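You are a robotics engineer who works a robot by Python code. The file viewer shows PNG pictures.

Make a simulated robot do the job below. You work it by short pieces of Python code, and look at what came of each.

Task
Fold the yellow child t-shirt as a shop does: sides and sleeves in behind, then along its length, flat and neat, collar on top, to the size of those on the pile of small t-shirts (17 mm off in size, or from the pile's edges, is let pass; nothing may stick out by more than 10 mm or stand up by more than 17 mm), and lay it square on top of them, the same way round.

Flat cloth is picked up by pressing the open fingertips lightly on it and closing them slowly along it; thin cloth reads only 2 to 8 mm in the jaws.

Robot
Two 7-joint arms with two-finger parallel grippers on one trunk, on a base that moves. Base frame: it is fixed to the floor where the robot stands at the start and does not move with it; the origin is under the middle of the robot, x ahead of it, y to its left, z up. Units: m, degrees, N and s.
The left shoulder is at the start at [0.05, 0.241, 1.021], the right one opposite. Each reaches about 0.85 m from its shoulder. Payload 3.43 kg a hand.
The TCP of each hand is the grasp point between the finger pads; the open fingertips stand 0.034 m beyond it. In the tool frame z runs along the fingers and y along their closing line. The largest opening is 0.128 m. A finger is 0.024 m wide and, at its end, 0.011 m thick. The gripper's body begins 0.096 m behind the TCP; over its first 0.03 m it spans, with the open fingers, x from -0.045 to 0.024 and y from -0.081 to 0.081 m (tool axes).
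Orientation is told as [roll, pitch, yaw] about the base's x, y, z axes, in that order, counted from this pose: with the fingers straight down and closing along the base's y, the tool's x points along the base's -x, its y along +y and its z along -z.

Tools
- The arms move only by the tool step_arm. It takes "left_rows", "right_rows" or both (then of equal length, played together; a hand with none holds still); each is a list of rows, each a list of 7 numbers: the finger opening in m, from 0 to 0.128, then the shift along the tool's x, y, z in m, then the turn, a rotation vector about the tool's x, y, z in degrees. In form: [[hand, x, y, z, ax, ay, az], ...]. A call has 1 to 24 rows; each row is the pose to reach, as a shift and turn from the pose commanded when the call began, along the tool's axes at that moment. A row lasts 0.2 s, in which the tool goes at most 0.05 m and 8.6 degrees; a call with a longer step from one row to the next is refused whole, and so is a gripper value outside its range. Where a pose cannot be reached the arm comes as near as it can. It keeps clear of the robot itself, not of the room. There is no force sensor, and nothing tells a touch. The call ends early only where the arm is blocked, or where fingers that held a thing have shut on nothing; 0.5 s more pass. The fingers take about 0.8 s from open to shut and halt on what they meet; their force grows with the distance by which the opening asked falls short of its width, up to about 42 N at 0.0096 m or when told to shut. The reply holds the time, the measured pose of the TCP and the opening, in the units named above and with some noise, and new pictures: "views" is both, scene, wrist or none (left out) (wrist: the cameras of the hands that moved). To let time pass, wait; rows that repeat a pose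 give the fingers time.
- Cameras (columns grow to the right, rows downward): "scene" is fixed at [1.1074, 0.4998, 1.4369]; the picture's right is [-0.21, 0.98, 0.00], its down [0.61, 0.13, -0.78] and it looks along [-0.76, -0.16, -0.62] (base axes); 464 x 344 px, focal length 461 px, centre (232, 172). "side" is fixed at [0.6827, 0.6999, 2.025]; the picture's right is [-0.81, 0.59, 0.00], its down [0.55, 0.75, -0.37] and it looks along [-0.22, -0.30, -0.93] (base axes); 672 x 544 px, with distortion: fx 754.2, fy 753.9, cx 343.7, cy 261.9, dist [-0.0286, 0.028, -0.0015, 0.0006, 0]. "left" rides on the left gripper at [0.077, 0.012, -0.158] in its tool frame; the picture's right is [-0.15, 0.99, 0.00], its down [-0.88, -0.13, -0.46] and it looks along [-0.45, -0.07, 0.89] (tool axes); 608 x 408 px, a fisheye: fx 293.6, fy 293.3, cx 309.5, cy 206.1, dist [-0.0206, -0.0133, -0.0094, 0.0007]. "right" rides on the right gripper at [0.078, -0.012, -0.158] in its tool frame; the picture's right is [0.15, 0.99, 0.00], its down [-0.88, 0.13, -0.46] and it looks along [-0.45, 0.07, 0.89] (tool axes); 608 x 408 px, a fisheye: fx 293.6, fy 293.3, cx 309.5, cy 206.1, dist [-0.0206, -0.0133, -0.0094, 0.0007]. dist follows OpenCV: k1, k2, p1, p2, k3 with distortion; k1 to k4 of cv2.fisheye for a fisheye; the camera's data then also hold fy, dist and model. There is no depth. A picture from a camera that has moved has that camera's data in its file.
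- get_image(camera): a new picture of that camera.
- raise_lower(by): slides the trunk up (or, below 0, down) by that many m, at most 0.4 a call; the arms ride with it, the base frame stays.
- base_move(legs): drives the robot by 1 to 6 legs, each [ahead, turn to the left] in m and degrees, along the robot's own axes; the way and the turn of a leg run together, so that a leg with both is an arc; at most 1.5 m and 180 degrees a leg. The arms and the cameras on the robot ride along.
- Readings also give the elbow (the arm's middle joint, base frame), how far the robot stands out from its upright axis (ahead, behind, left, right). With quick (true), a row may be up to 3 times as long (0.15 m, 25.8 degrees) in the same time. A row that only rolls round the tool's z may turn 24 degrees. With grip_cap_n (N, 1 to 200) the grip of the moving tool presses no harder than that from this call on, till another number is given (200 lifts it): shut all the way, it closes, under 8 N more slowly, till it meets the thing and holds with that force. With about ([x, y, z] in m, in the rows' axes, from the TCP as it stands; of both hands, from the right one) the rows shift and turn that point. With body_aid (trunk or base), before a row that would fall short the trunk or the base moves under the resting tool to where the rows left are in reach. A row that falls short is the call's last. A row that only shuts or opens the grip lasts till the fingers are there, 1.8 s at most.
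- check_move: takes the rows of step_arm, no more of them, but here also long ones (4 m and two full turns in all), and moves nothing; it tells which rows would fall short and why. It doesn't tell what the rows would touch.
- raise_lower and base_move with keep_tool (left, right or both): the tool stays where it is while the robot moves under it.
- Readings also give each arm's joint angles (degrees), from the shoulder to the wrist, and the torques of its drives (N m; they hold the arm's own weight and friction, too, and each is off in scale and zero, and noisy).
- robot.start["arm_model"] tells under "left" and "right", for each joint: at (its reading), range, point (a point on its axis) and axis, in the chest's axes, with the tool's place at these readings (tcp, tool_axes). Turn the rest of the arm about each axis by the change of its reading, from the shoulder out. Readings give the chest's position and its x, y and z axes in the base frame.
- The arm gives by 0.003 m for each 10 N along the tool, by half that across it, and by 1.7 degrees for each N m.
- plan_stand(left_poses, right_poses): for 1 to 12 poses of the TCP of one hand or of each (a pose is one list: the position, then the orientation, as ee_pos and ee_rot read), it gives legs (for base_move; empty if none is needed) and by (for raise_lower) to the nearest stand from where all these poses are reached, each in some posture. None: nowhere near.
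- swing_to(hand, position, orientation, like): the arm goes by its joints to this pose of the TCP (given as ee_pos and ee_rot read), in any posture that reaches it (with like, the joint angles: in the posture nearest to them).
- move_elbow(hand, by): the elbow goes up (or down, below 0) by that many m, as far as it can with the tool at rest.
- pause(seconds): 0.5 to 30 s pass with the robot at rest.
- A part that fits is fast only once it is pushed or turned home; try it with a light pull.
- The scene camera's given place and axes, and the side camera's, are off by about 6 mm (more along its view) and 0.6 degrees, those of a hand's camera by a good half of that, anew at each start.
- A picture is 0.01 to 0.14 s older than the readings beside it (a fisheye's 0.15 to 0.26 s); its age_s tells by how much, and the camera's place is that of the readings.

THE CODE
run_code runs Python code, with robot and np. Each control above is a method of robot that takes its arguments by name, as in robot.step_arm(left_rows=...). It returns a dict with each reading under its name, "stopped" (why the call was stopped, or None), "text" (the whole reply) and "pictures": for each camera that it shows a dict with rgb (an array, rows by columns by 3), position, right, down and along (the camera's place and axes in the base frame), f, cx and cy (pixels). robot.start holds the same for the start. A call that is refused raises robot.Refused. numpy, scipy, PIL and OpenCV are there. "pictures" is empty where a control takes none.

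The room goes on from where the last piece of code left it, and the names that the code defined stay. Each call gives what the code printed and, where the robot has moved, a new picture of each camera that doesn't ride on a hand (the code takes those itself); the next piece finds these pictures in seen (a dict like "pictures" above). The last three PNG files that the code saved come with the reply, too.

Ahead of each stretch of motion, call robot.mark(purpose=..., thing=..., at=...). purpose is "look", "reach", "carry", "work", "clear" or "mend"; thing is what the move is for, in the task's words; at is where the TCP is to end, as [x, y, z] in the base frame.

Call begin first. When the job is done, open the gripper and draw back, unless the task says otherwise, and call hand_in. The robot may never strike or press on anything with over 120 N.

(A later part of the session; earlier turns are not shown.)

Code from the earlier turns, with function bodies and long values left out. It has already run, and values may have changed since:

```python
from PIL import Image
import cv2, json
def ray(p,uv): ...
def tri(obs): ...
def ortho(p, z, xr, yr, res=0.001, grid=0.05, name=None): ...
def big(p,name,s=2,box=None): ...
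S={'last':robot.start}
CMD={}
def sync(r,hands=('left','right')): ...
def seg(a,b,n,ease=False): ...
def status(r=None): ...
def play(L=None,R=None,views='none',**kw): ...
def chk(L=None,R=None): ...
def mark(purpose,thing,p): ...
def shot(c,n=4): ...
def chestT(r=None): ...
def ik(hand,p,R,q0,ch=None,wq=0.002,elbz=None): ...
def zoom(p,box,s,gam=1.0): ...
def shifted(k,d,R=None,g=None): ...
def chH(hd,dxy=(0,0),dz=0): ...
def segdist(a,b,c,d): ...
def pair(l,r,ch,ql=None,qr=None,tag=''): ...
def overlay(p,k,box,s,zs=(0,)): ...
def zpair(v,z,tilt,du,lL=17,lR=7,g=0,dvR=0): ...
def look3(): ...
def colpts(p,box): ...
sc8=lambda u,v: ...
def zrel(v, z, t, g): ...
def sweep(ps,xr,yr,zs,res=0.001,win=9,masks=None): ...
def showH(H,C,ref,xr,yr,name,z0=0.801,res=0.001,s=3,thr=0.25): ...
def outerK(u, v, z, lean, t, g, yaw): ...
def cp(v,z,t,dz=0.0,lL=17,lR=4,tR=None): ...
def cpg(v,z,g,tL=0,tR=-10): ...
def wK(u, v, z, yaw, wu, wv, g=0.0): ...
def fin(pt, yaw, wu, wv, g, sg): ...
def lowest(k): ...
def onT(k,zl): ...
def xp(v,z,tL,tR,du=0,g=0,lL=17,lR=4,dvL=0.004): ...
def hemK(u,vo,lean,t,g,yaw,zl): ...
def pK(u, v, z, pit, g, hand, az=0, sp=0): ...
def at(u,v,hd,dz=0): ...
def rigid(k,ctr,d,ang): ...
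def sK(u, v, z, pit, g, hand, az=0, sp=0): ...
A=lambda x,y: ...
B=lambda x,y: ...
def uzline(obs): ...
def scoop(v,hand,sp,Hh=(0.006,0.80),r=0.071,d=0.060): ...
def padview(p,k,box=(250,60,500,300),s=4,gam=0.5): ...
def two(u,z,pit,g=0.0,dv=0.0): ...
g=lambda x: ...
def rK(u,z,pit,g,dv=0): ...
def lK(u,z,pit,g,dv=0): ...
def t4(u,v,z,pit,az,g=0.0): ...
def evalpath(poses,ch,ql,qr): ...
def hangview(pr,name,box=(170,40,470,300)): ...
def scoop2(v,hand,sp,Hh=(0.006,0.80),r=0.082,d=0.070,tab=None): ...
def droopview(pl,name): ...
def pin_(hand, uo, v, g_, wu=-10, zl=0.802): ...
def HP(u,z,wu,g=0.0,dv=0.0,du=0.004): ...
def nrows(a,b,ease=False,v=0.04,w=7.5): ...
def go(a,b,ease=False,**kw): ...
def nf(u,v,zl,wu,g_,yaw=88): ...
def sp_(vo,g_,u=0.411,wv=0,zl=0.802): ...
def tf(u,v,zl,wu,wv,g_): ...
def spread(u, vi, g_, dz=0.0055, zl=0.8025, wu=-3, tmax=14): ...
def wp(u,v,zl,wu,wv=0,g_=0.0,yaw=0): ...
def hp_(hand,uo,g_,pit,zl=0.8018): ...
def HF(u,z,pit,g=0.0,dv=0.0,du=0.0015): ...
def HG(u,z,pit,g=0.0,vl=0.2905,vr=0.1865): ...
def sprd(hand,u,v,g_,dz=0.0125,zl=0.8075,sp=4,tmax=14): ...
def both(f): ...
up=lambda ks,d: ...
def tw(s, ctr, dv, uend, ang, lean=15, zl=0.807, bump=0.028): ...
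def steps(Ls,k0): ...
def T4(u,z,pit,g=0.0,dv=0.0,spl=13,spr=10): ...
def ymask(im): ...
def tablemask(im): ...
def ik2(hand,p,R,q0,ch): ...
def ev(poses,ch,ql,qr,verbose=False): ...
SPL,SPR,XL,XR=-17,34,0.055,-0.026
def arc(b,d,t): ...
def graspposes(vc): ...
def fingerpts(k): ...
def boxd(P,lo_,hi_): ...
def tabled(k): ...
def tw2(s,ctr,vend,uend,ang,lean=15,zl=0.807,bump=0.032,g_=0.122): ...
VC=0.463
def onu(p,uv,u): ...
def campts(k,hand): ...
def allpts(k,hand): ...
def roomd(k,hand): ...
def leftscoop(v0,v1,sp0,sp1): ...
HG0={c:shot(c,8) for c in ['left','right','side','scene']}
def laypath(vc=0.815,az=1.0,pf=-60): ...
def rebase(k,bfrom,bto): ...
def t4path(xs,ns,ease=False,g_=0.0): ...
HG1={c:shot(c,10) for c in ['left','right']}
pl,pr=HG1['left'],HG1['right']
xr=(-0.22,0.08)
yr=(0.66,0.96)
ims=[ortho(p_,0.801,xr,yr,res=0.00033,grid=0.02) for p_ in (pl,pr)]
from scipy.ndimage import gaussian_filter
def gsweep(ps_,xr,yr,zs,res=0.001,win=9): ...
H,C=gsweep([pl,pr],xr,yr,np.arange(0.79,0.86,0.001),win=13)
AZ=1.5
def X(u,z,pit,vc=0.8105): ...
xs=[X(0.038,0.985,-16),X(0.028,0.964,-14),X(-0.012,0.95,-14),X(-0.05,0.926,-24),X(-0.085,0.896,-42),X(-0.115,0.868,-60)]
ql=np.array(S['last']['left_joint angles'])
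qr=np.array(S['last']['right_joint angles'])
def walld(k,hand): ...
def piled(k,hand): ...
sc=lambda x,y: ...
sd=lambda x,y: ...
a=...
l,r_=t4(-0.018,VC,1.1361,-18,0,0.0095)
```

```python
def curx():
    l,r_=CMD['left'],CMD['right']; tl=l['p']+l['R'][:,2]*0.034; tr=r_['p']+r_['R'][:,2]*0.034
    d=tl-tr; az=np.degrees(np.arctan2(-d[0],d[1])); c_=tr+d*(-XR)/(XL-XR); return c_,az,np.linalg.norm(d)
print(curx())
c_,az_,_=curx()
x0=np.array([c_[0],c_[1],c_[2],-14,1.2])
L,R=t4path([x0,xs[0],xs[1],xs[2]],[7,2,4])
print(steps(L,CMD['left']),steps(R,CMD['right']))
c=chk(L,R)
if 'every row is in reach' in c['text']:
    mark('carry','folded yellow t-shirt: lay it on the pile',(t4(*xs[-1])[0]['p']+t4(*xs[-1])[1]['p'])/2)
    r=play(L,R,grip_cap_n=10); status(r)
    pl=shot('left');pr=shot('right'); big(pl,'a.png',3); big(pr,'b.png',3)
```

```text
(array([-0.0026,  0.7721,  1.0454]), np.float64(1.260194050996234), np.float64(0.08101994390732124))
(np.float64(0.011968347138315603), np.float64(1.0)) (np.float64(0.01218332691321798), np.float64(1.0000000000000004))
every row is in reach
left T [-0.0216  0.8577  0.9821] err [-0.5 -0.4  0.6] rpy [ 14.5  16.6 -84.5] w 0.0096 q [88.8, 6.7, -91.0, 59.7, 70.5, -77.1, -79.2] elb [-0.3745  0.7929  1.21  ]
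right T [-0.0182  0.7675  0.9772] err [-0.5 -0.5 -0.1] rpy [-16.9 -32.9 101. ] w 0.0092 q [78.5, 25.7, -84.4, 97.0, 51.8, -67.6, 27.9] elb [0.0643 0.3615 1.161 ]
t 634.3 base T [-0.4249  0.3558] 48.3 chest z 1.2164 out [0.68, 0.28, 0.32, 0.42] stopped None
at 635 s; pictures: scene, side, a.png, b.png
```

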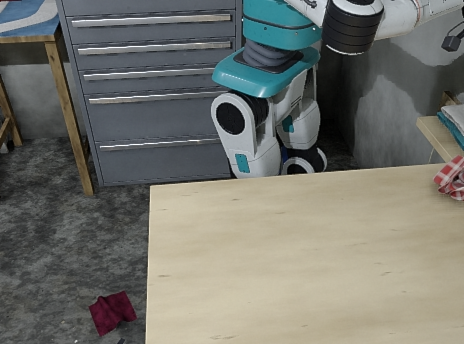

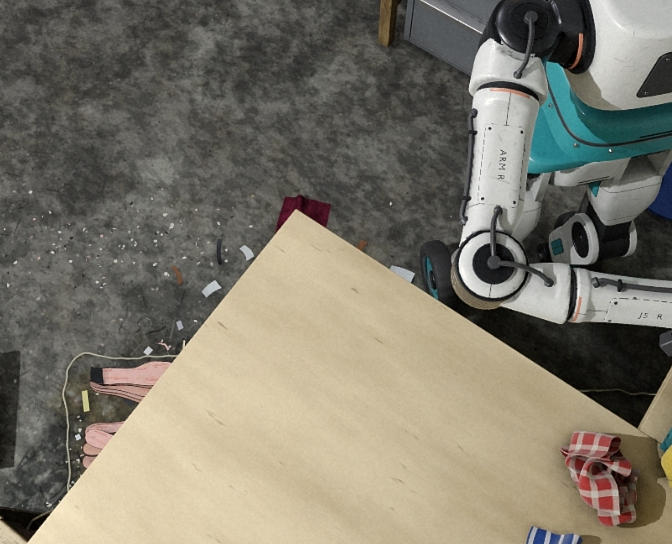

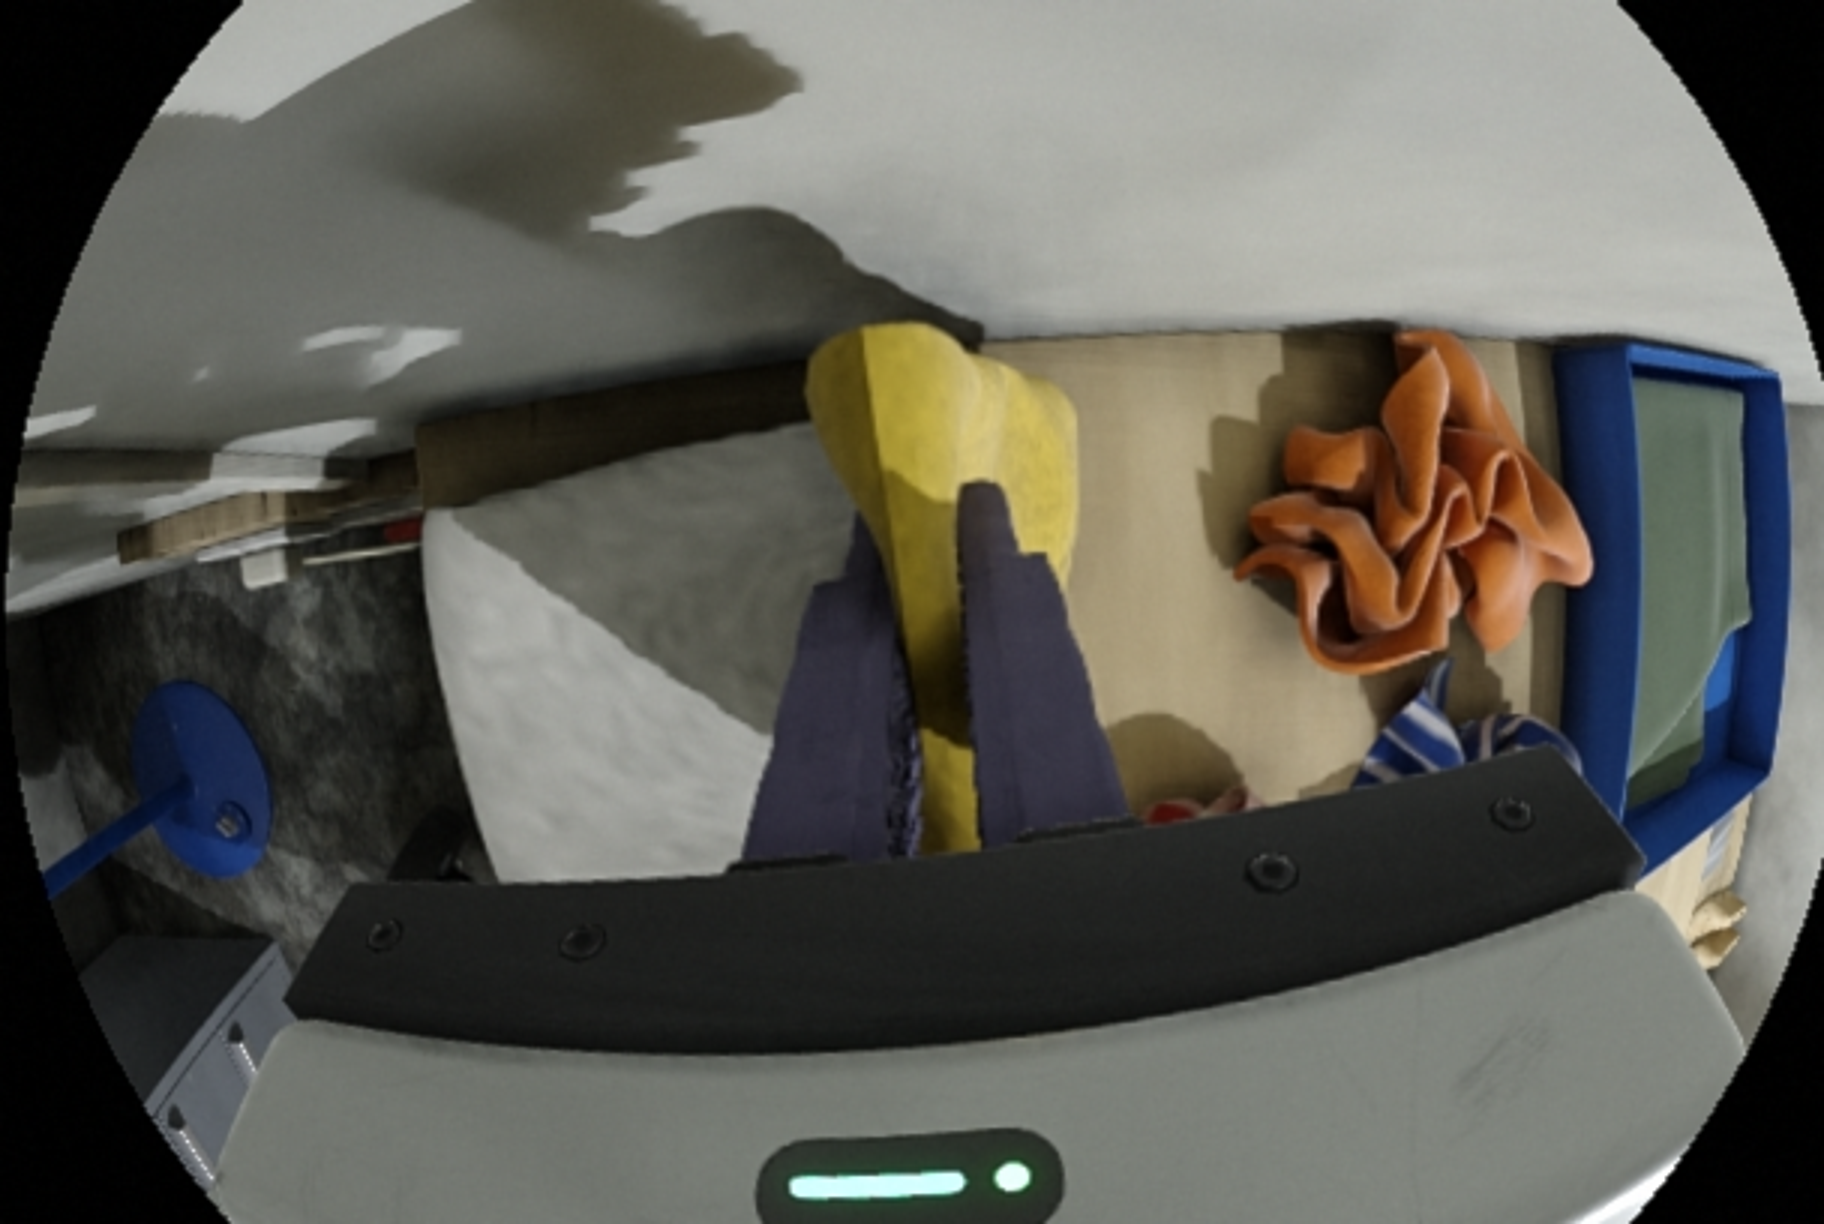

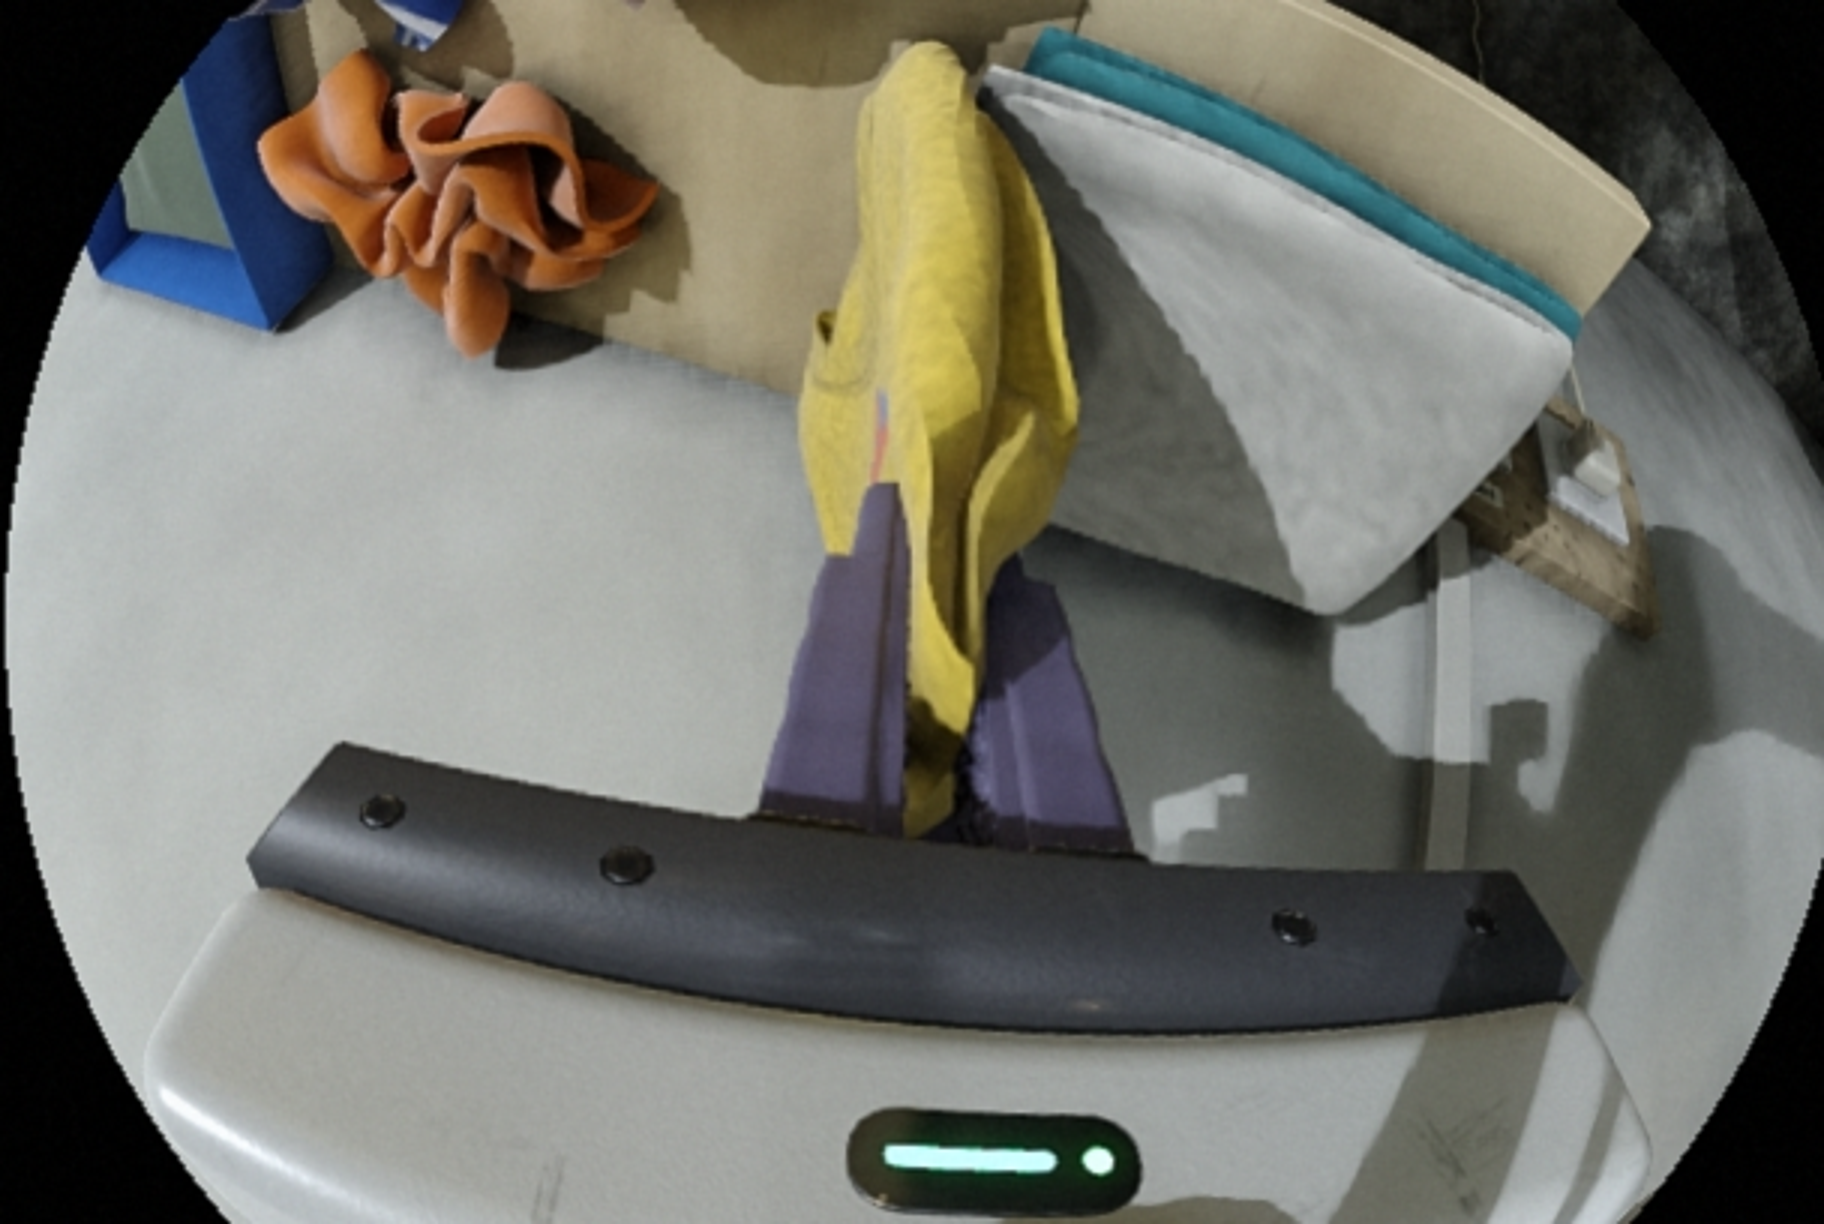

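```python
xs2=[xs[2],X(-0.05,0.926,-24),X(-0.085,0.896,-42),X(-0.112,0.868,-60)]
L,R=t4path(xs2,[4,4,4])
def elbs(L,q0,hand='left'):
    q=np.array(q0,float); o=[]
    for k in L:
        q,e,pts=ik2(hand,k['p'],k['R'],q,chestT()); o.append(np.round(pts[3],3).tolist())
    return o,q
print(elbs(L,S['last']['left_joint angles']))
for dz in (-0.04,-0.07):
    q,e,pts=ik('left',CMD['left']['p'],CMD['left']['R'],np.array(S['last']['left_joint angles']),elbz=1.21+dz); print(dz,np.round(q),np.round(pts[3],3)); print(elbs(L,q))
xr=(-0.22,0.10); yr=(0.66,0.96)
Image.fromarray(g(np.hstack([ortho(p_,0.84,xr,yr,res=0.00033,grid=0.02) for p_ in (pl,pr)]))).save('a.png')
```

```text
([[-0.394, 0.807, 1.204], [-0.413, 0.819, 1.199], [-0.431, 0.828, 1.193], [-0.45, 0.836, 1.187], [-0.474, 0.844, 1.177], [-0.498, 0.849, 1.166], [-0.522, 0.852, 1.153], [-0.545, 0.851, 1.14], [-0.566, 0.848, 1.126], [-0.585, 0.843, 1.11], [-0.604, 0.835, 1.094], [-0.622, 0.824, 1.076]], array([ 49.3692,  48.8551, -81.3952, 107.0101,  -0.3033, -34.0843, -29.3417]))
-0.04 [ 81.   6. -76.  59.  57. -84. -83.] [-0.373  0.788  1.172]
([[-0.393, 0.801, 1.163], [-0.413, 0.812, 1.153], [-0.432, 0.82, 1.144], [-0.451, 0.827, 1.136], [-0.477, 0.833, 1.123], [-0.503, 0.836, 1.111], [-0.529, 0.836, 1.1], [-0.553, 0.834, 1.089], [-0.575, 0.829, 1.078], [-0.596, 0.823, 1.067], [-0.614, 0.813, 1.055], [-0.632, 0.8, 1.041]], array([ 37.2825,  46.4547, -65.8877, 107.0121,   6.3199, -34.551 , -44.8476]))
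-0.07 [ 75.   4. -64.  59.  46. -89. -87.] [-0.369  0.777  1.145]
([[-0.389, 0.789, 1.131], [-0.408, 0.798, 1.119], [-0.427, 0.805, 1.107], [-0.447, 0.81, 1.096], [-0.474, 0.814, 1.082], [-0.501, 0.816, 1.068], [-0.527, 0.814, 1.057], [-0.554, 0.811, 1.046], [-0.577, 0.805, 1.037], [-0.598, 0.797, 1.028], [-0.618, 0.787, 1.019], [-0.635, 0.773, 1.009]], array([ 27.4694,  42.276 , -52.7047, 107.0144,  12.1366, -35.9131, -59.254 ]))
at 635 s; pictures: a.png
```

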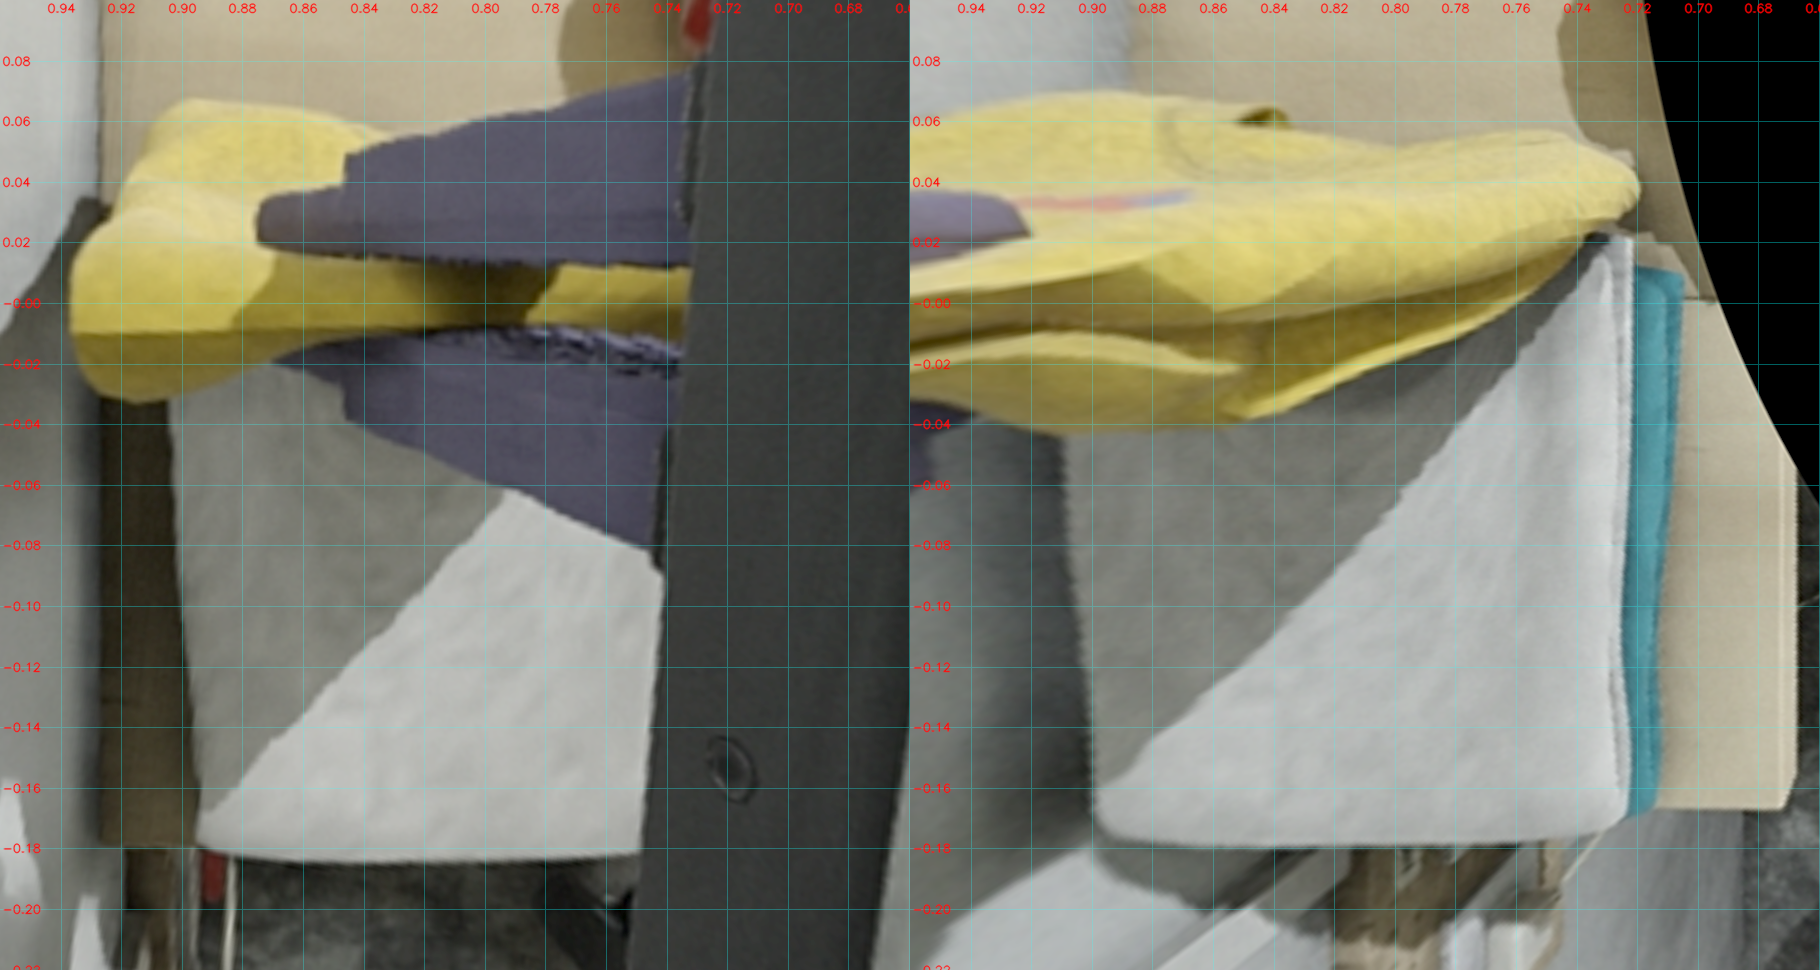

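```python
mark('carry','folded yellow t-shirt: lay it on the pile',(t4(*xs2[-1])[0]['p']+t4(*xs2[-1])[1]['p'])/2)
r=robot.move_elbow(hand='left',by=-0.05); S['last']=r; status(r)
sync(r); CMD['left']['g']=0.0; CMD['right']['g']=0.0
xs2=[xs[2],X(-0.05,0.926,-24),X(-0.085,0.896,-42),X(-0.106,0.872,-57)]
L,R=t4path(xs2,[4,4,3])
eo,q=elbs(L,r['left_joint angles']); print(max(e[1] for e in eo))
c=chk(L,R)
if 'every row is in reach' in c['text'] and max(e[1] for e in eo)<0.845:
    r=play(L,R,grip_cap_n=10); status(r)
pl=shot('left');pr=shot('right'); Image.fromarray(np.hstack([pl['rgb'],pr['rgb']])).resize((1824,612),Image.BICUBIC).save('c.png')
big(pr,'b.png',3)
xr=(-0.22,0.10); yr=(0.66,0.96)
Image.fromarray(g(np.hstack([ortho(p_,0.855,xr,yr,res=0.00033,grid=0.02) for p_ in (pl,pr)]))).save('a.png')
```

```text
left T [-0.0212  0.8578  0.9816] err [-0.2 -0.3  0.1] rpy [ 14.5  16.5 -84.5] w 0.0096 q [78.7, 5.1, -71.8, 59.5, 53.4, -86.3, -84.2] elb [-0.3721  0.7847  1.162 ]
right T [-0.0175  0.7677  0.9775] err [ 0.2 -0.3  0.2] rpy [-16.9 -32.8 101. ] w 0.0092 q [78.5, 25.7, -84.4, 96.9, 51.9, -67.6, 27.8] elb [0.0643 0.3615 1.161 ]
t 635.7 base T [-0.4249  0.3558] 48.3 chest z 1.2167 out [0.68, 0.28, 0.32, 0.42] stopped None
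0.83
every row is in reach
left T [-0.1342  0.855   0.8899] err [ 0.3 -0.2  0.2] rpy [ 58.4   9.2 -73.8] w 0.0096 q [38.8, 44.6, -64.7, 107.1, 12.2, -39.2, -50.6] elb [-0.6205  0.8023  1.04  ]
right T [-0.1292  0.7657  0.8873] err [-0.8  0.5 -0.1] rpy [-61.6 -17.7 120.6] w 0.0092 q [69.9, -5.9, -113.0, 88.3, 11.7, -97.6, 47.2] elb [-0.0579  0.4746  1.104 ]
t 638.6 base T [-0.4249  0.3558] 48.3 chest z 1.2168 out [0.6, 0.28, 0.52, 0.3] stopped None
at 639 s; pictures: scene, side, c.png, b.png, a.png
```

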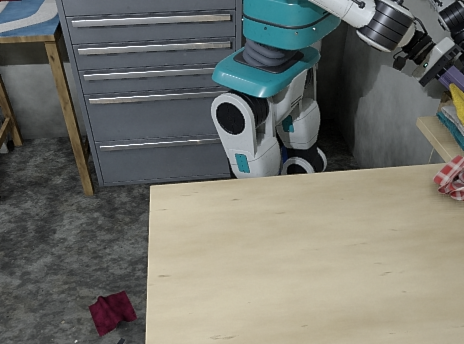

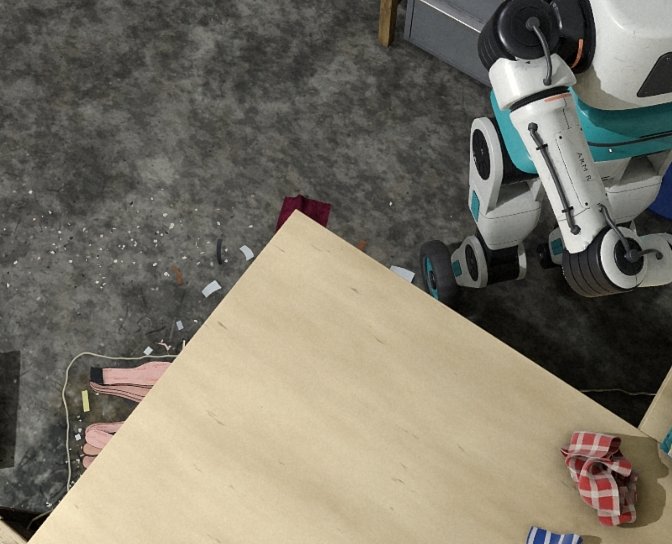

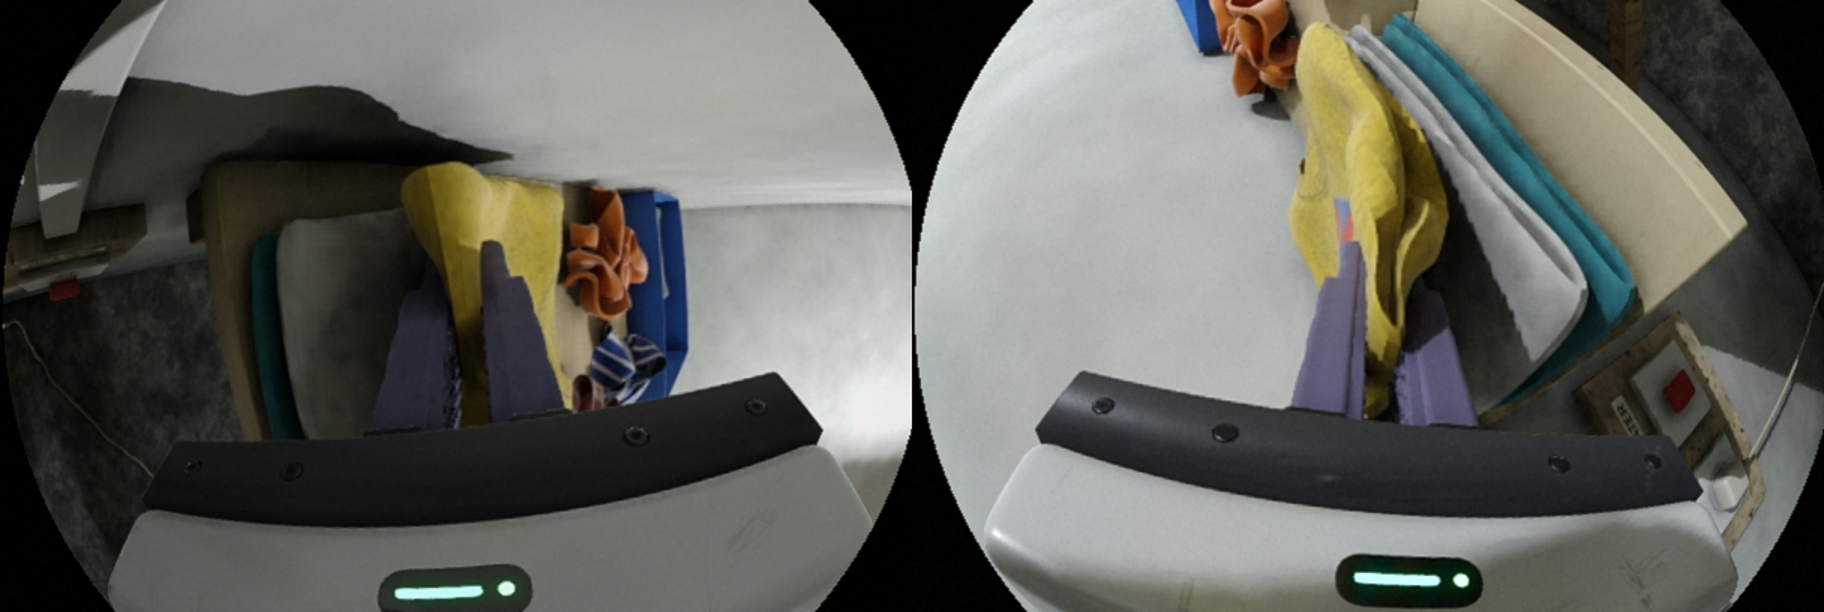

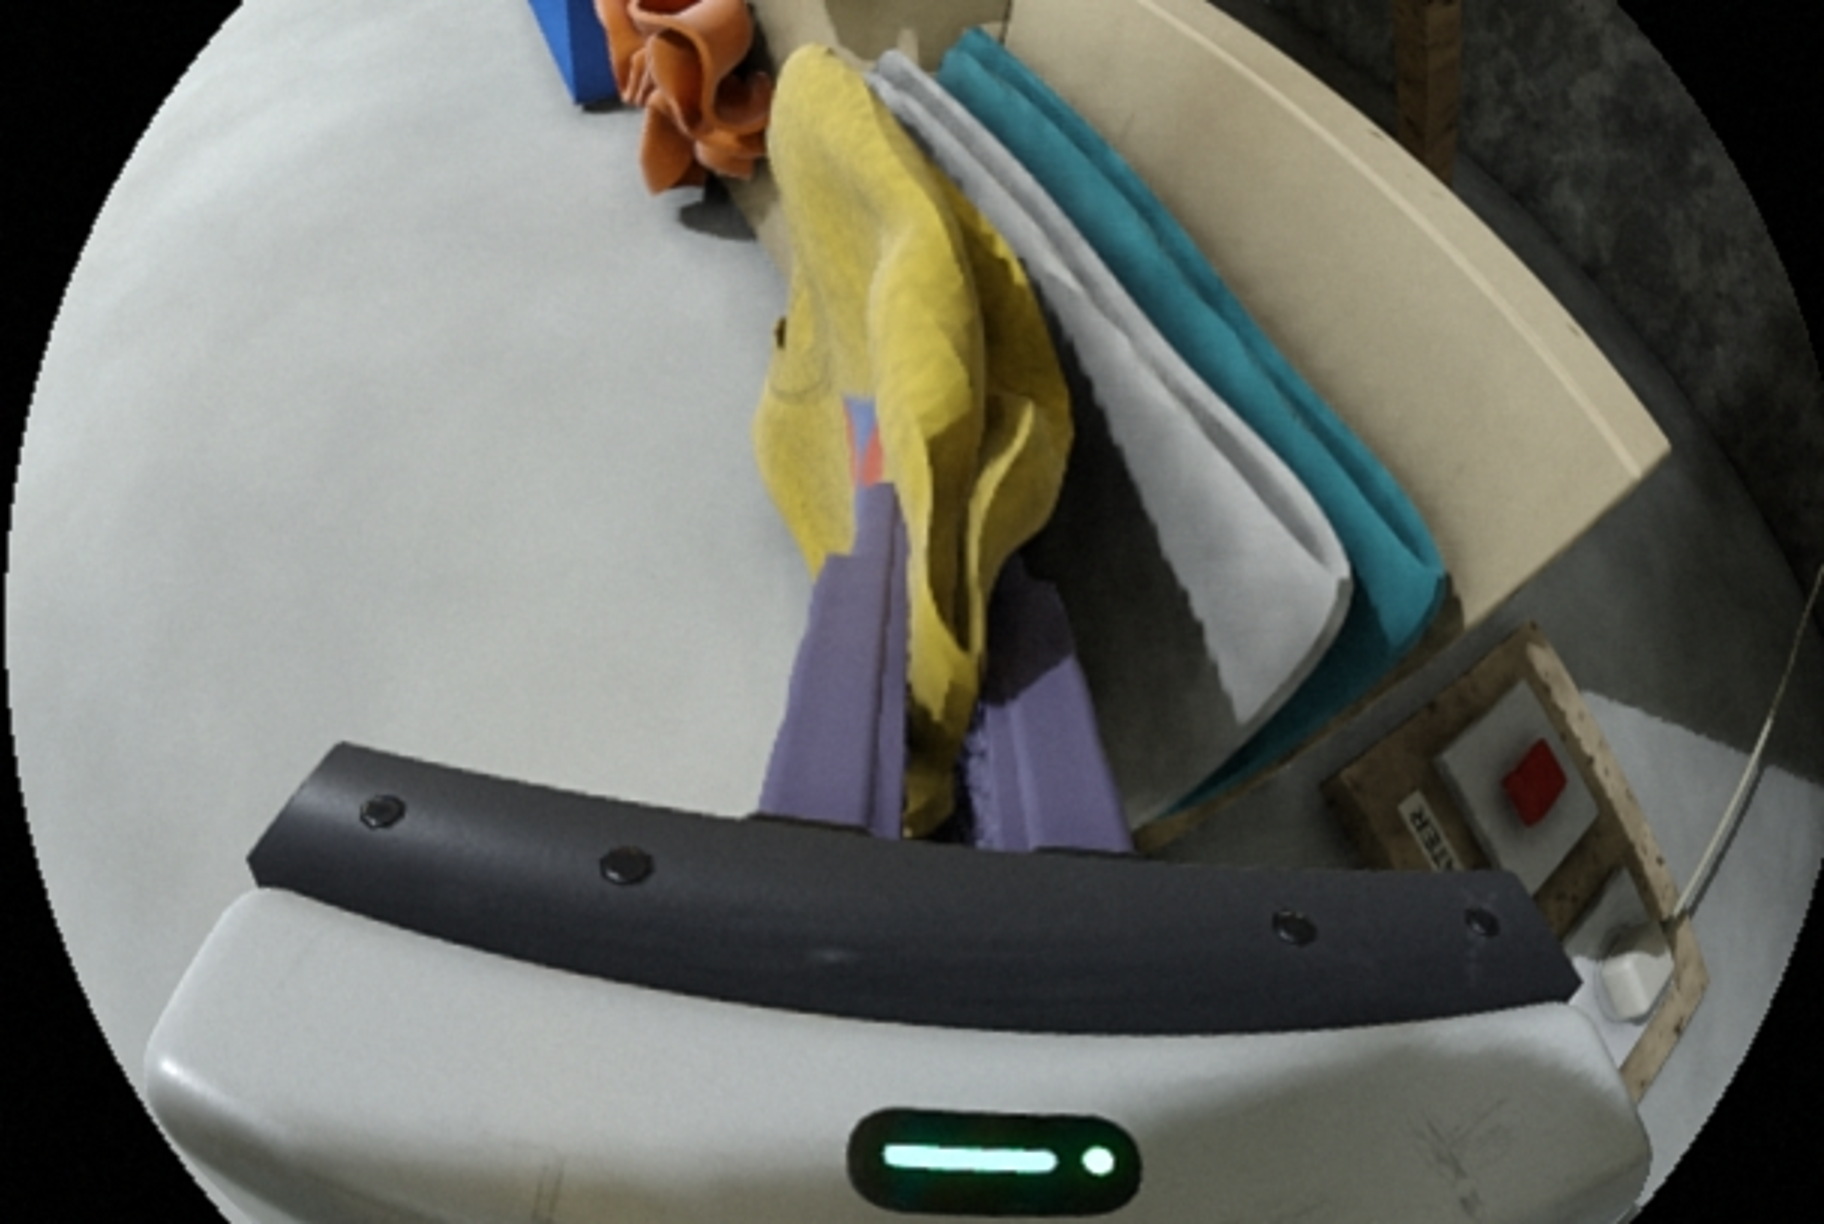

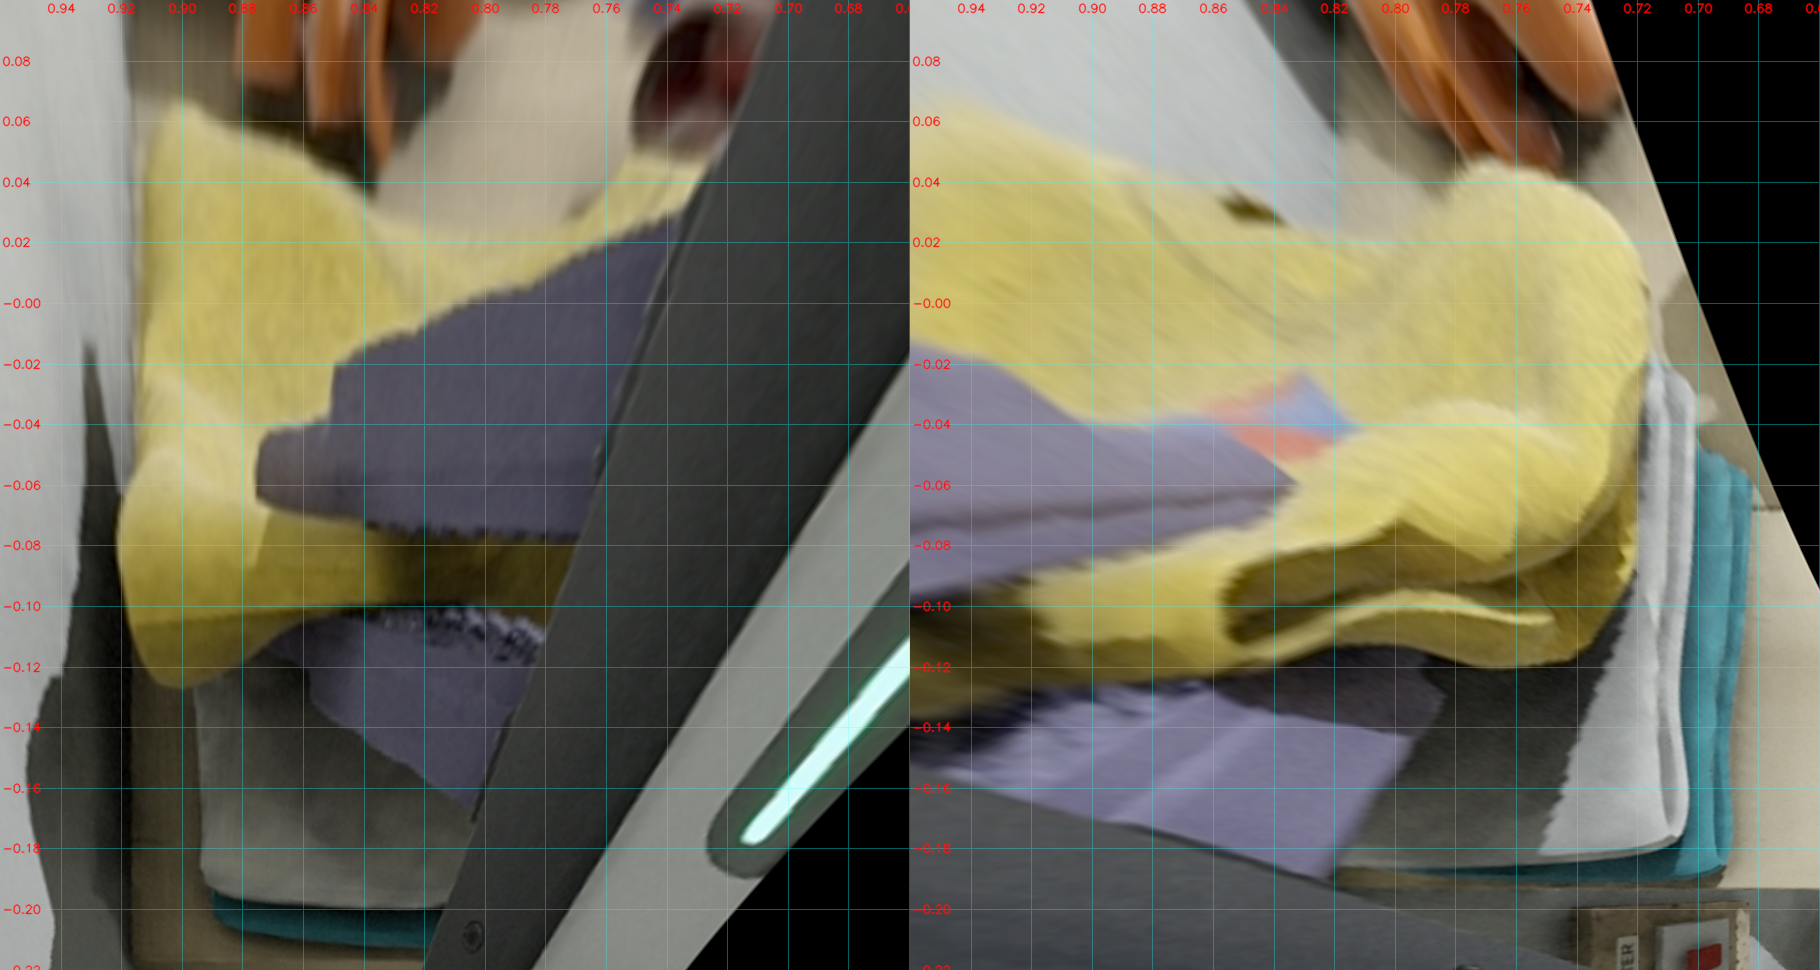

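```python
print(pl['position'],pr['position'])
print(tri([(pl,np.array([42,158.])),(HG1['left'],np.array([385/3,415/3]))]))
def onv(p,uv,v):
    d=ray(p,np.array(uv,float))[0]; t=(v-p['position'][1])/d[1]; return np.round(p['position']+t*d,3)
big(pl,'a.png',3)
for nm,uv in [('duct far base',(1402/3,860/3)),('duct edge',(1436/3,860/3)),('duct edge2',(1442/3,860/3))]:
    print(nm,[onv(HG1['right'],uv,v).tolist() for v in (0.933,0.915)])
print(np.round(campts(CMD['left'],'left'),3))
```

```text
[-0.2765  0.8772  0.9928] [-0.1939  0.6151  0.949 ]
(array([-0.2705,  0.9234,  0.7244]), [array([-0.1, -5.3]), array([0.3, 2.3])])
duct far base [[-0.265, 0.933, 1.0], [-0.252, 0.915, 1.009]]
duct edge [[-0.288, 0.933, 0.994], [-0.274, 0.915, 1.003]]
duct edge2 [[-0.292, 0.933, 0.993], [-0.278, 0.915, 1.002]]
[[-0.273  0.866  0.97 ]
 [-0.306  0.852  0.992]
 [-0.251  0.866  1.003]
 [-0.284  0.853  1.025]
 [-0.285  0.911  0.977]
 [-0.319  0.898  0.999]
 [-0.264  0.912  1.011]
 [-0.297  0.899  1.033]]
at 639 s; pictures: a.png
```

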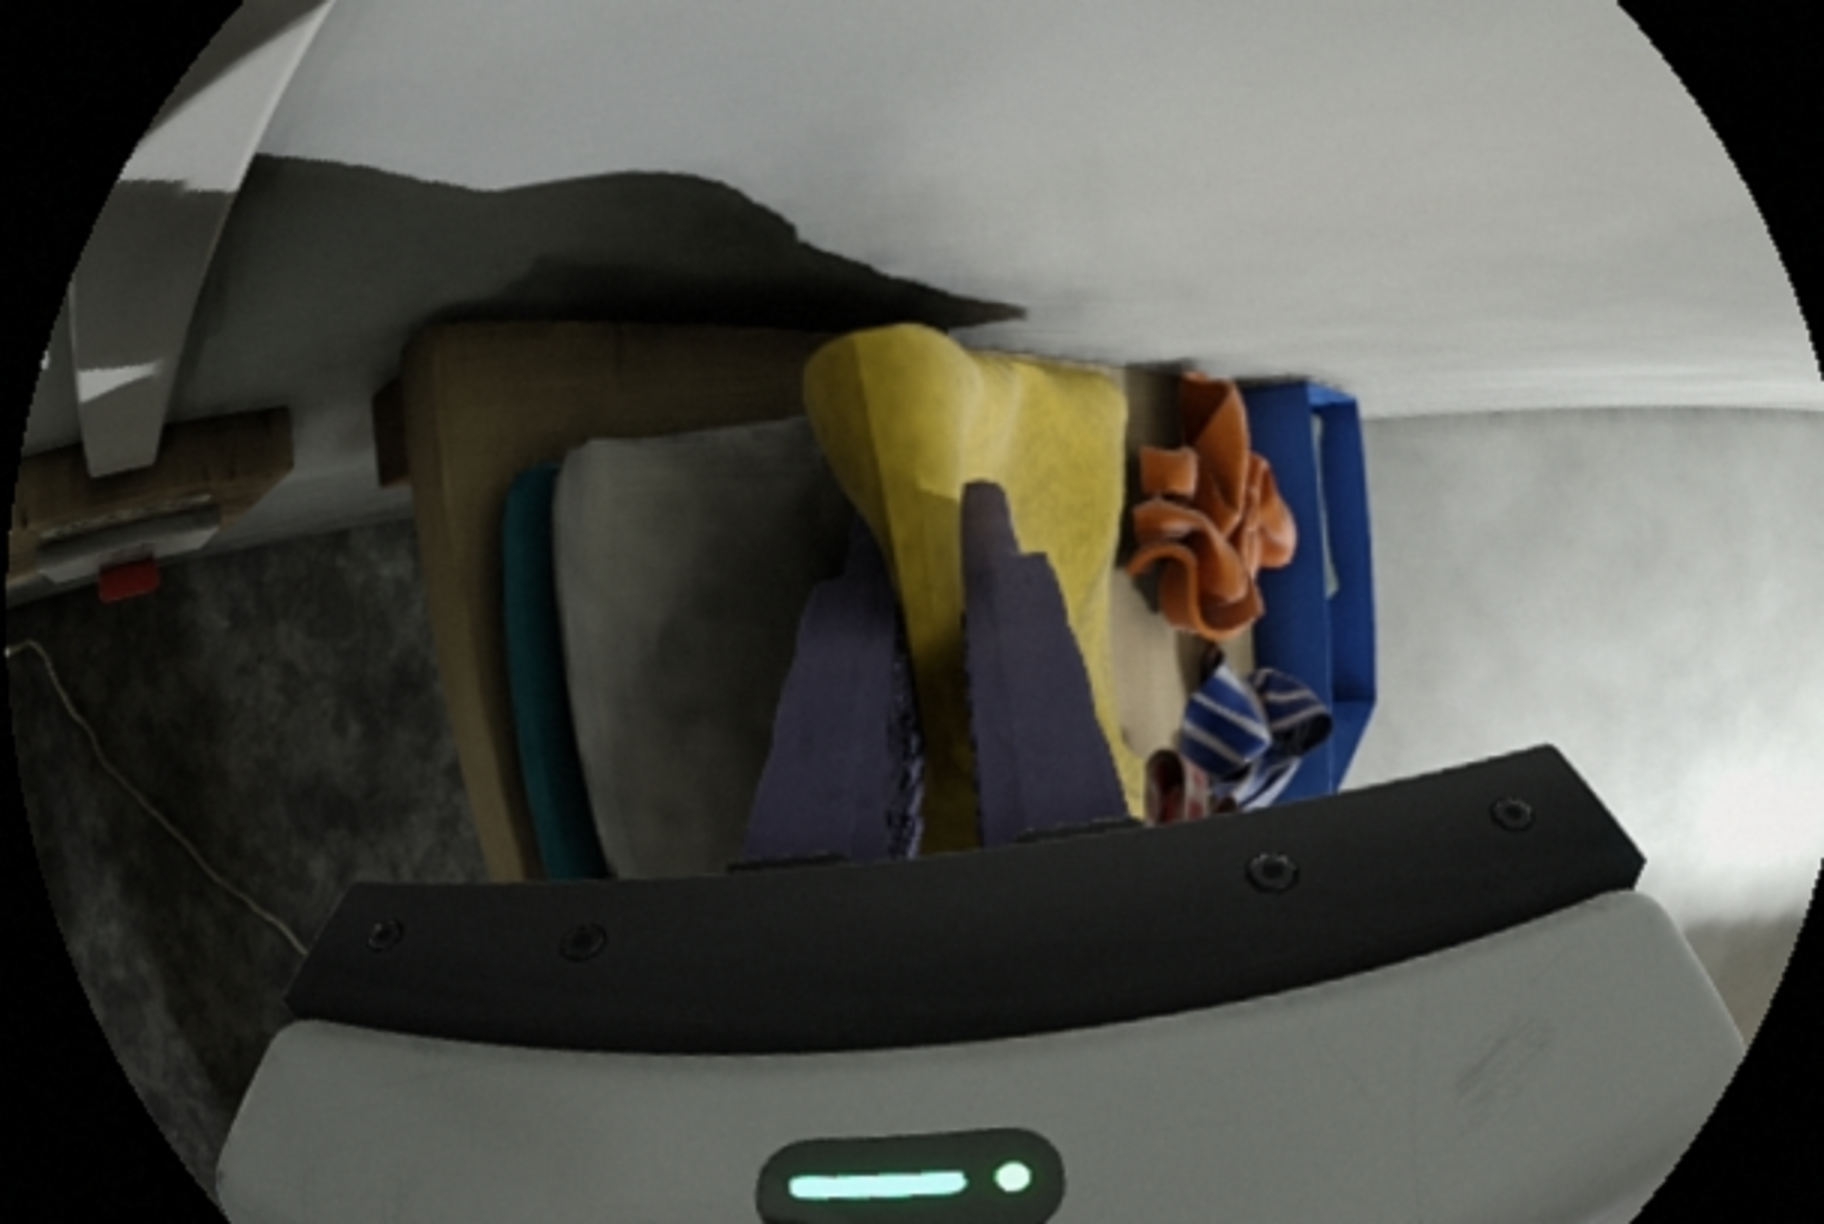

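```python
xf=X(-0.114,0.868,-59)
L,R=t4path([xs2[-1],xf],[2])
def opened(x,g_):
    p_=np.radians(-x[3]); n=np.array([np.cos(p_),0,np.sin(p_)])*(g_-0.0095)/2
    return tuple(shifted(k,n,g=g_) for k in t4(*x))
dv=lambda x,d:x+np.array([0,d,0,0,0])
ks=[opened(xf,0.036),opened(dv(X(-0.15,0.872,-56),-0.010),0.044),opened(dv(X(-0.192,0.884,-50),-0.023),0.05),opened(dv(X(-0.195,0.94,-34),-0.035),0.09)]
a,b_=L[-1],R[-1]; L2=[];R2=[]
for (l,r_),n in zip(ks,[3,4,4,4]):
    L2+=seg(a,l,n);R2+=seg(b_,r_,n);a,b_=l,r_
eo,q=elbs(L+L2,S['last']['left_joint angles']); print('elbow',max(e[1] for e in eo),np.round(q)); print(elbs(R+R2,S['last']['right_joint angles'],'right')[1].round())
print('wall',[round(float(walld(k,'left')),3) for k in L+L2]); print('pile',[round(float(min(piled(a,'left'),piled(b_,'right'))),3) for a,b_ in zip(L+L2,R+R2)])
c=chk(L+L2,R+R2)
if 'every row is in reach' in c['text'] and max(e[1] for e in eo)<0.845:
    r=play(L,R,grip_cap_n=10)
    if not r['stopped']:
        mark('clear','folded yellow t-shirt: let go on the pile',(L2[-1]['p']+R2[-1]['p'])/2)
        r=play(L2,R2,grip_cap_n=200)
    status(r)
    F1={c:shot(c,8) for c in ['left','right']}; pl,pr=F1['left'],F1['right']
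    big(pl,'b.png',3); big(pr,'c.png',3)
    Image.fromarray(g(np.hstack([ortho(p_,0.865,xr,yr,res=0.00033,grid=0.02) for p_ in (pl,pr)]))).save('a.png')
```

```text
elbow 0.843 [ 61.  44. -64. 122.  45. -81. -61.]
[  86.    1. -100.  111.   38.  -97.   57.]
wall [0.021, 0.022, 0.022, 0.022, 0.022, 0.024, 0.027, 0.03, 0.032, 0.036, 0.039, 0.043, 0.046, 0.049, 0.051, 0.054, 0.057]
pile [0.011, 0.009, 0.008, 0.006, 0.005, 0.006, 0.007, 0.008, 0.009, 0.012, 0.015, 0.018, 0.024, 0.037, 0.051, 0.066, 0.082]
every row is in reach
left T [-0.1811  0.8178  0.9895] err [-0.1 -0.2  0. ] rpy [ 35.1  14.  -78.7] w 0.0904 q [60.4, 44.0, -64.3, 122.0, 44.5, -81.1, -61.5] elb [-0.5805  0.8426  1.108 ]
right T [-0.1771  0.7284  0.9866] err [-0.9  0.4  0.7] rpy [-39.  -27.7 112.1] w 0.0901 q [73.5, 2.6, -90.4, 111.3, 27.8, -103.6, 46.1] elb [-0.0162  0.4542  1.129 ]
t 645.8 base T [-0.4249  0.3558] 48.3 chest z 1.2172 out [0.57, 0.28, 0.51, 0.3] stopped None
at 646 s; pictures: scene, side, b.png, c.png, a.png
```

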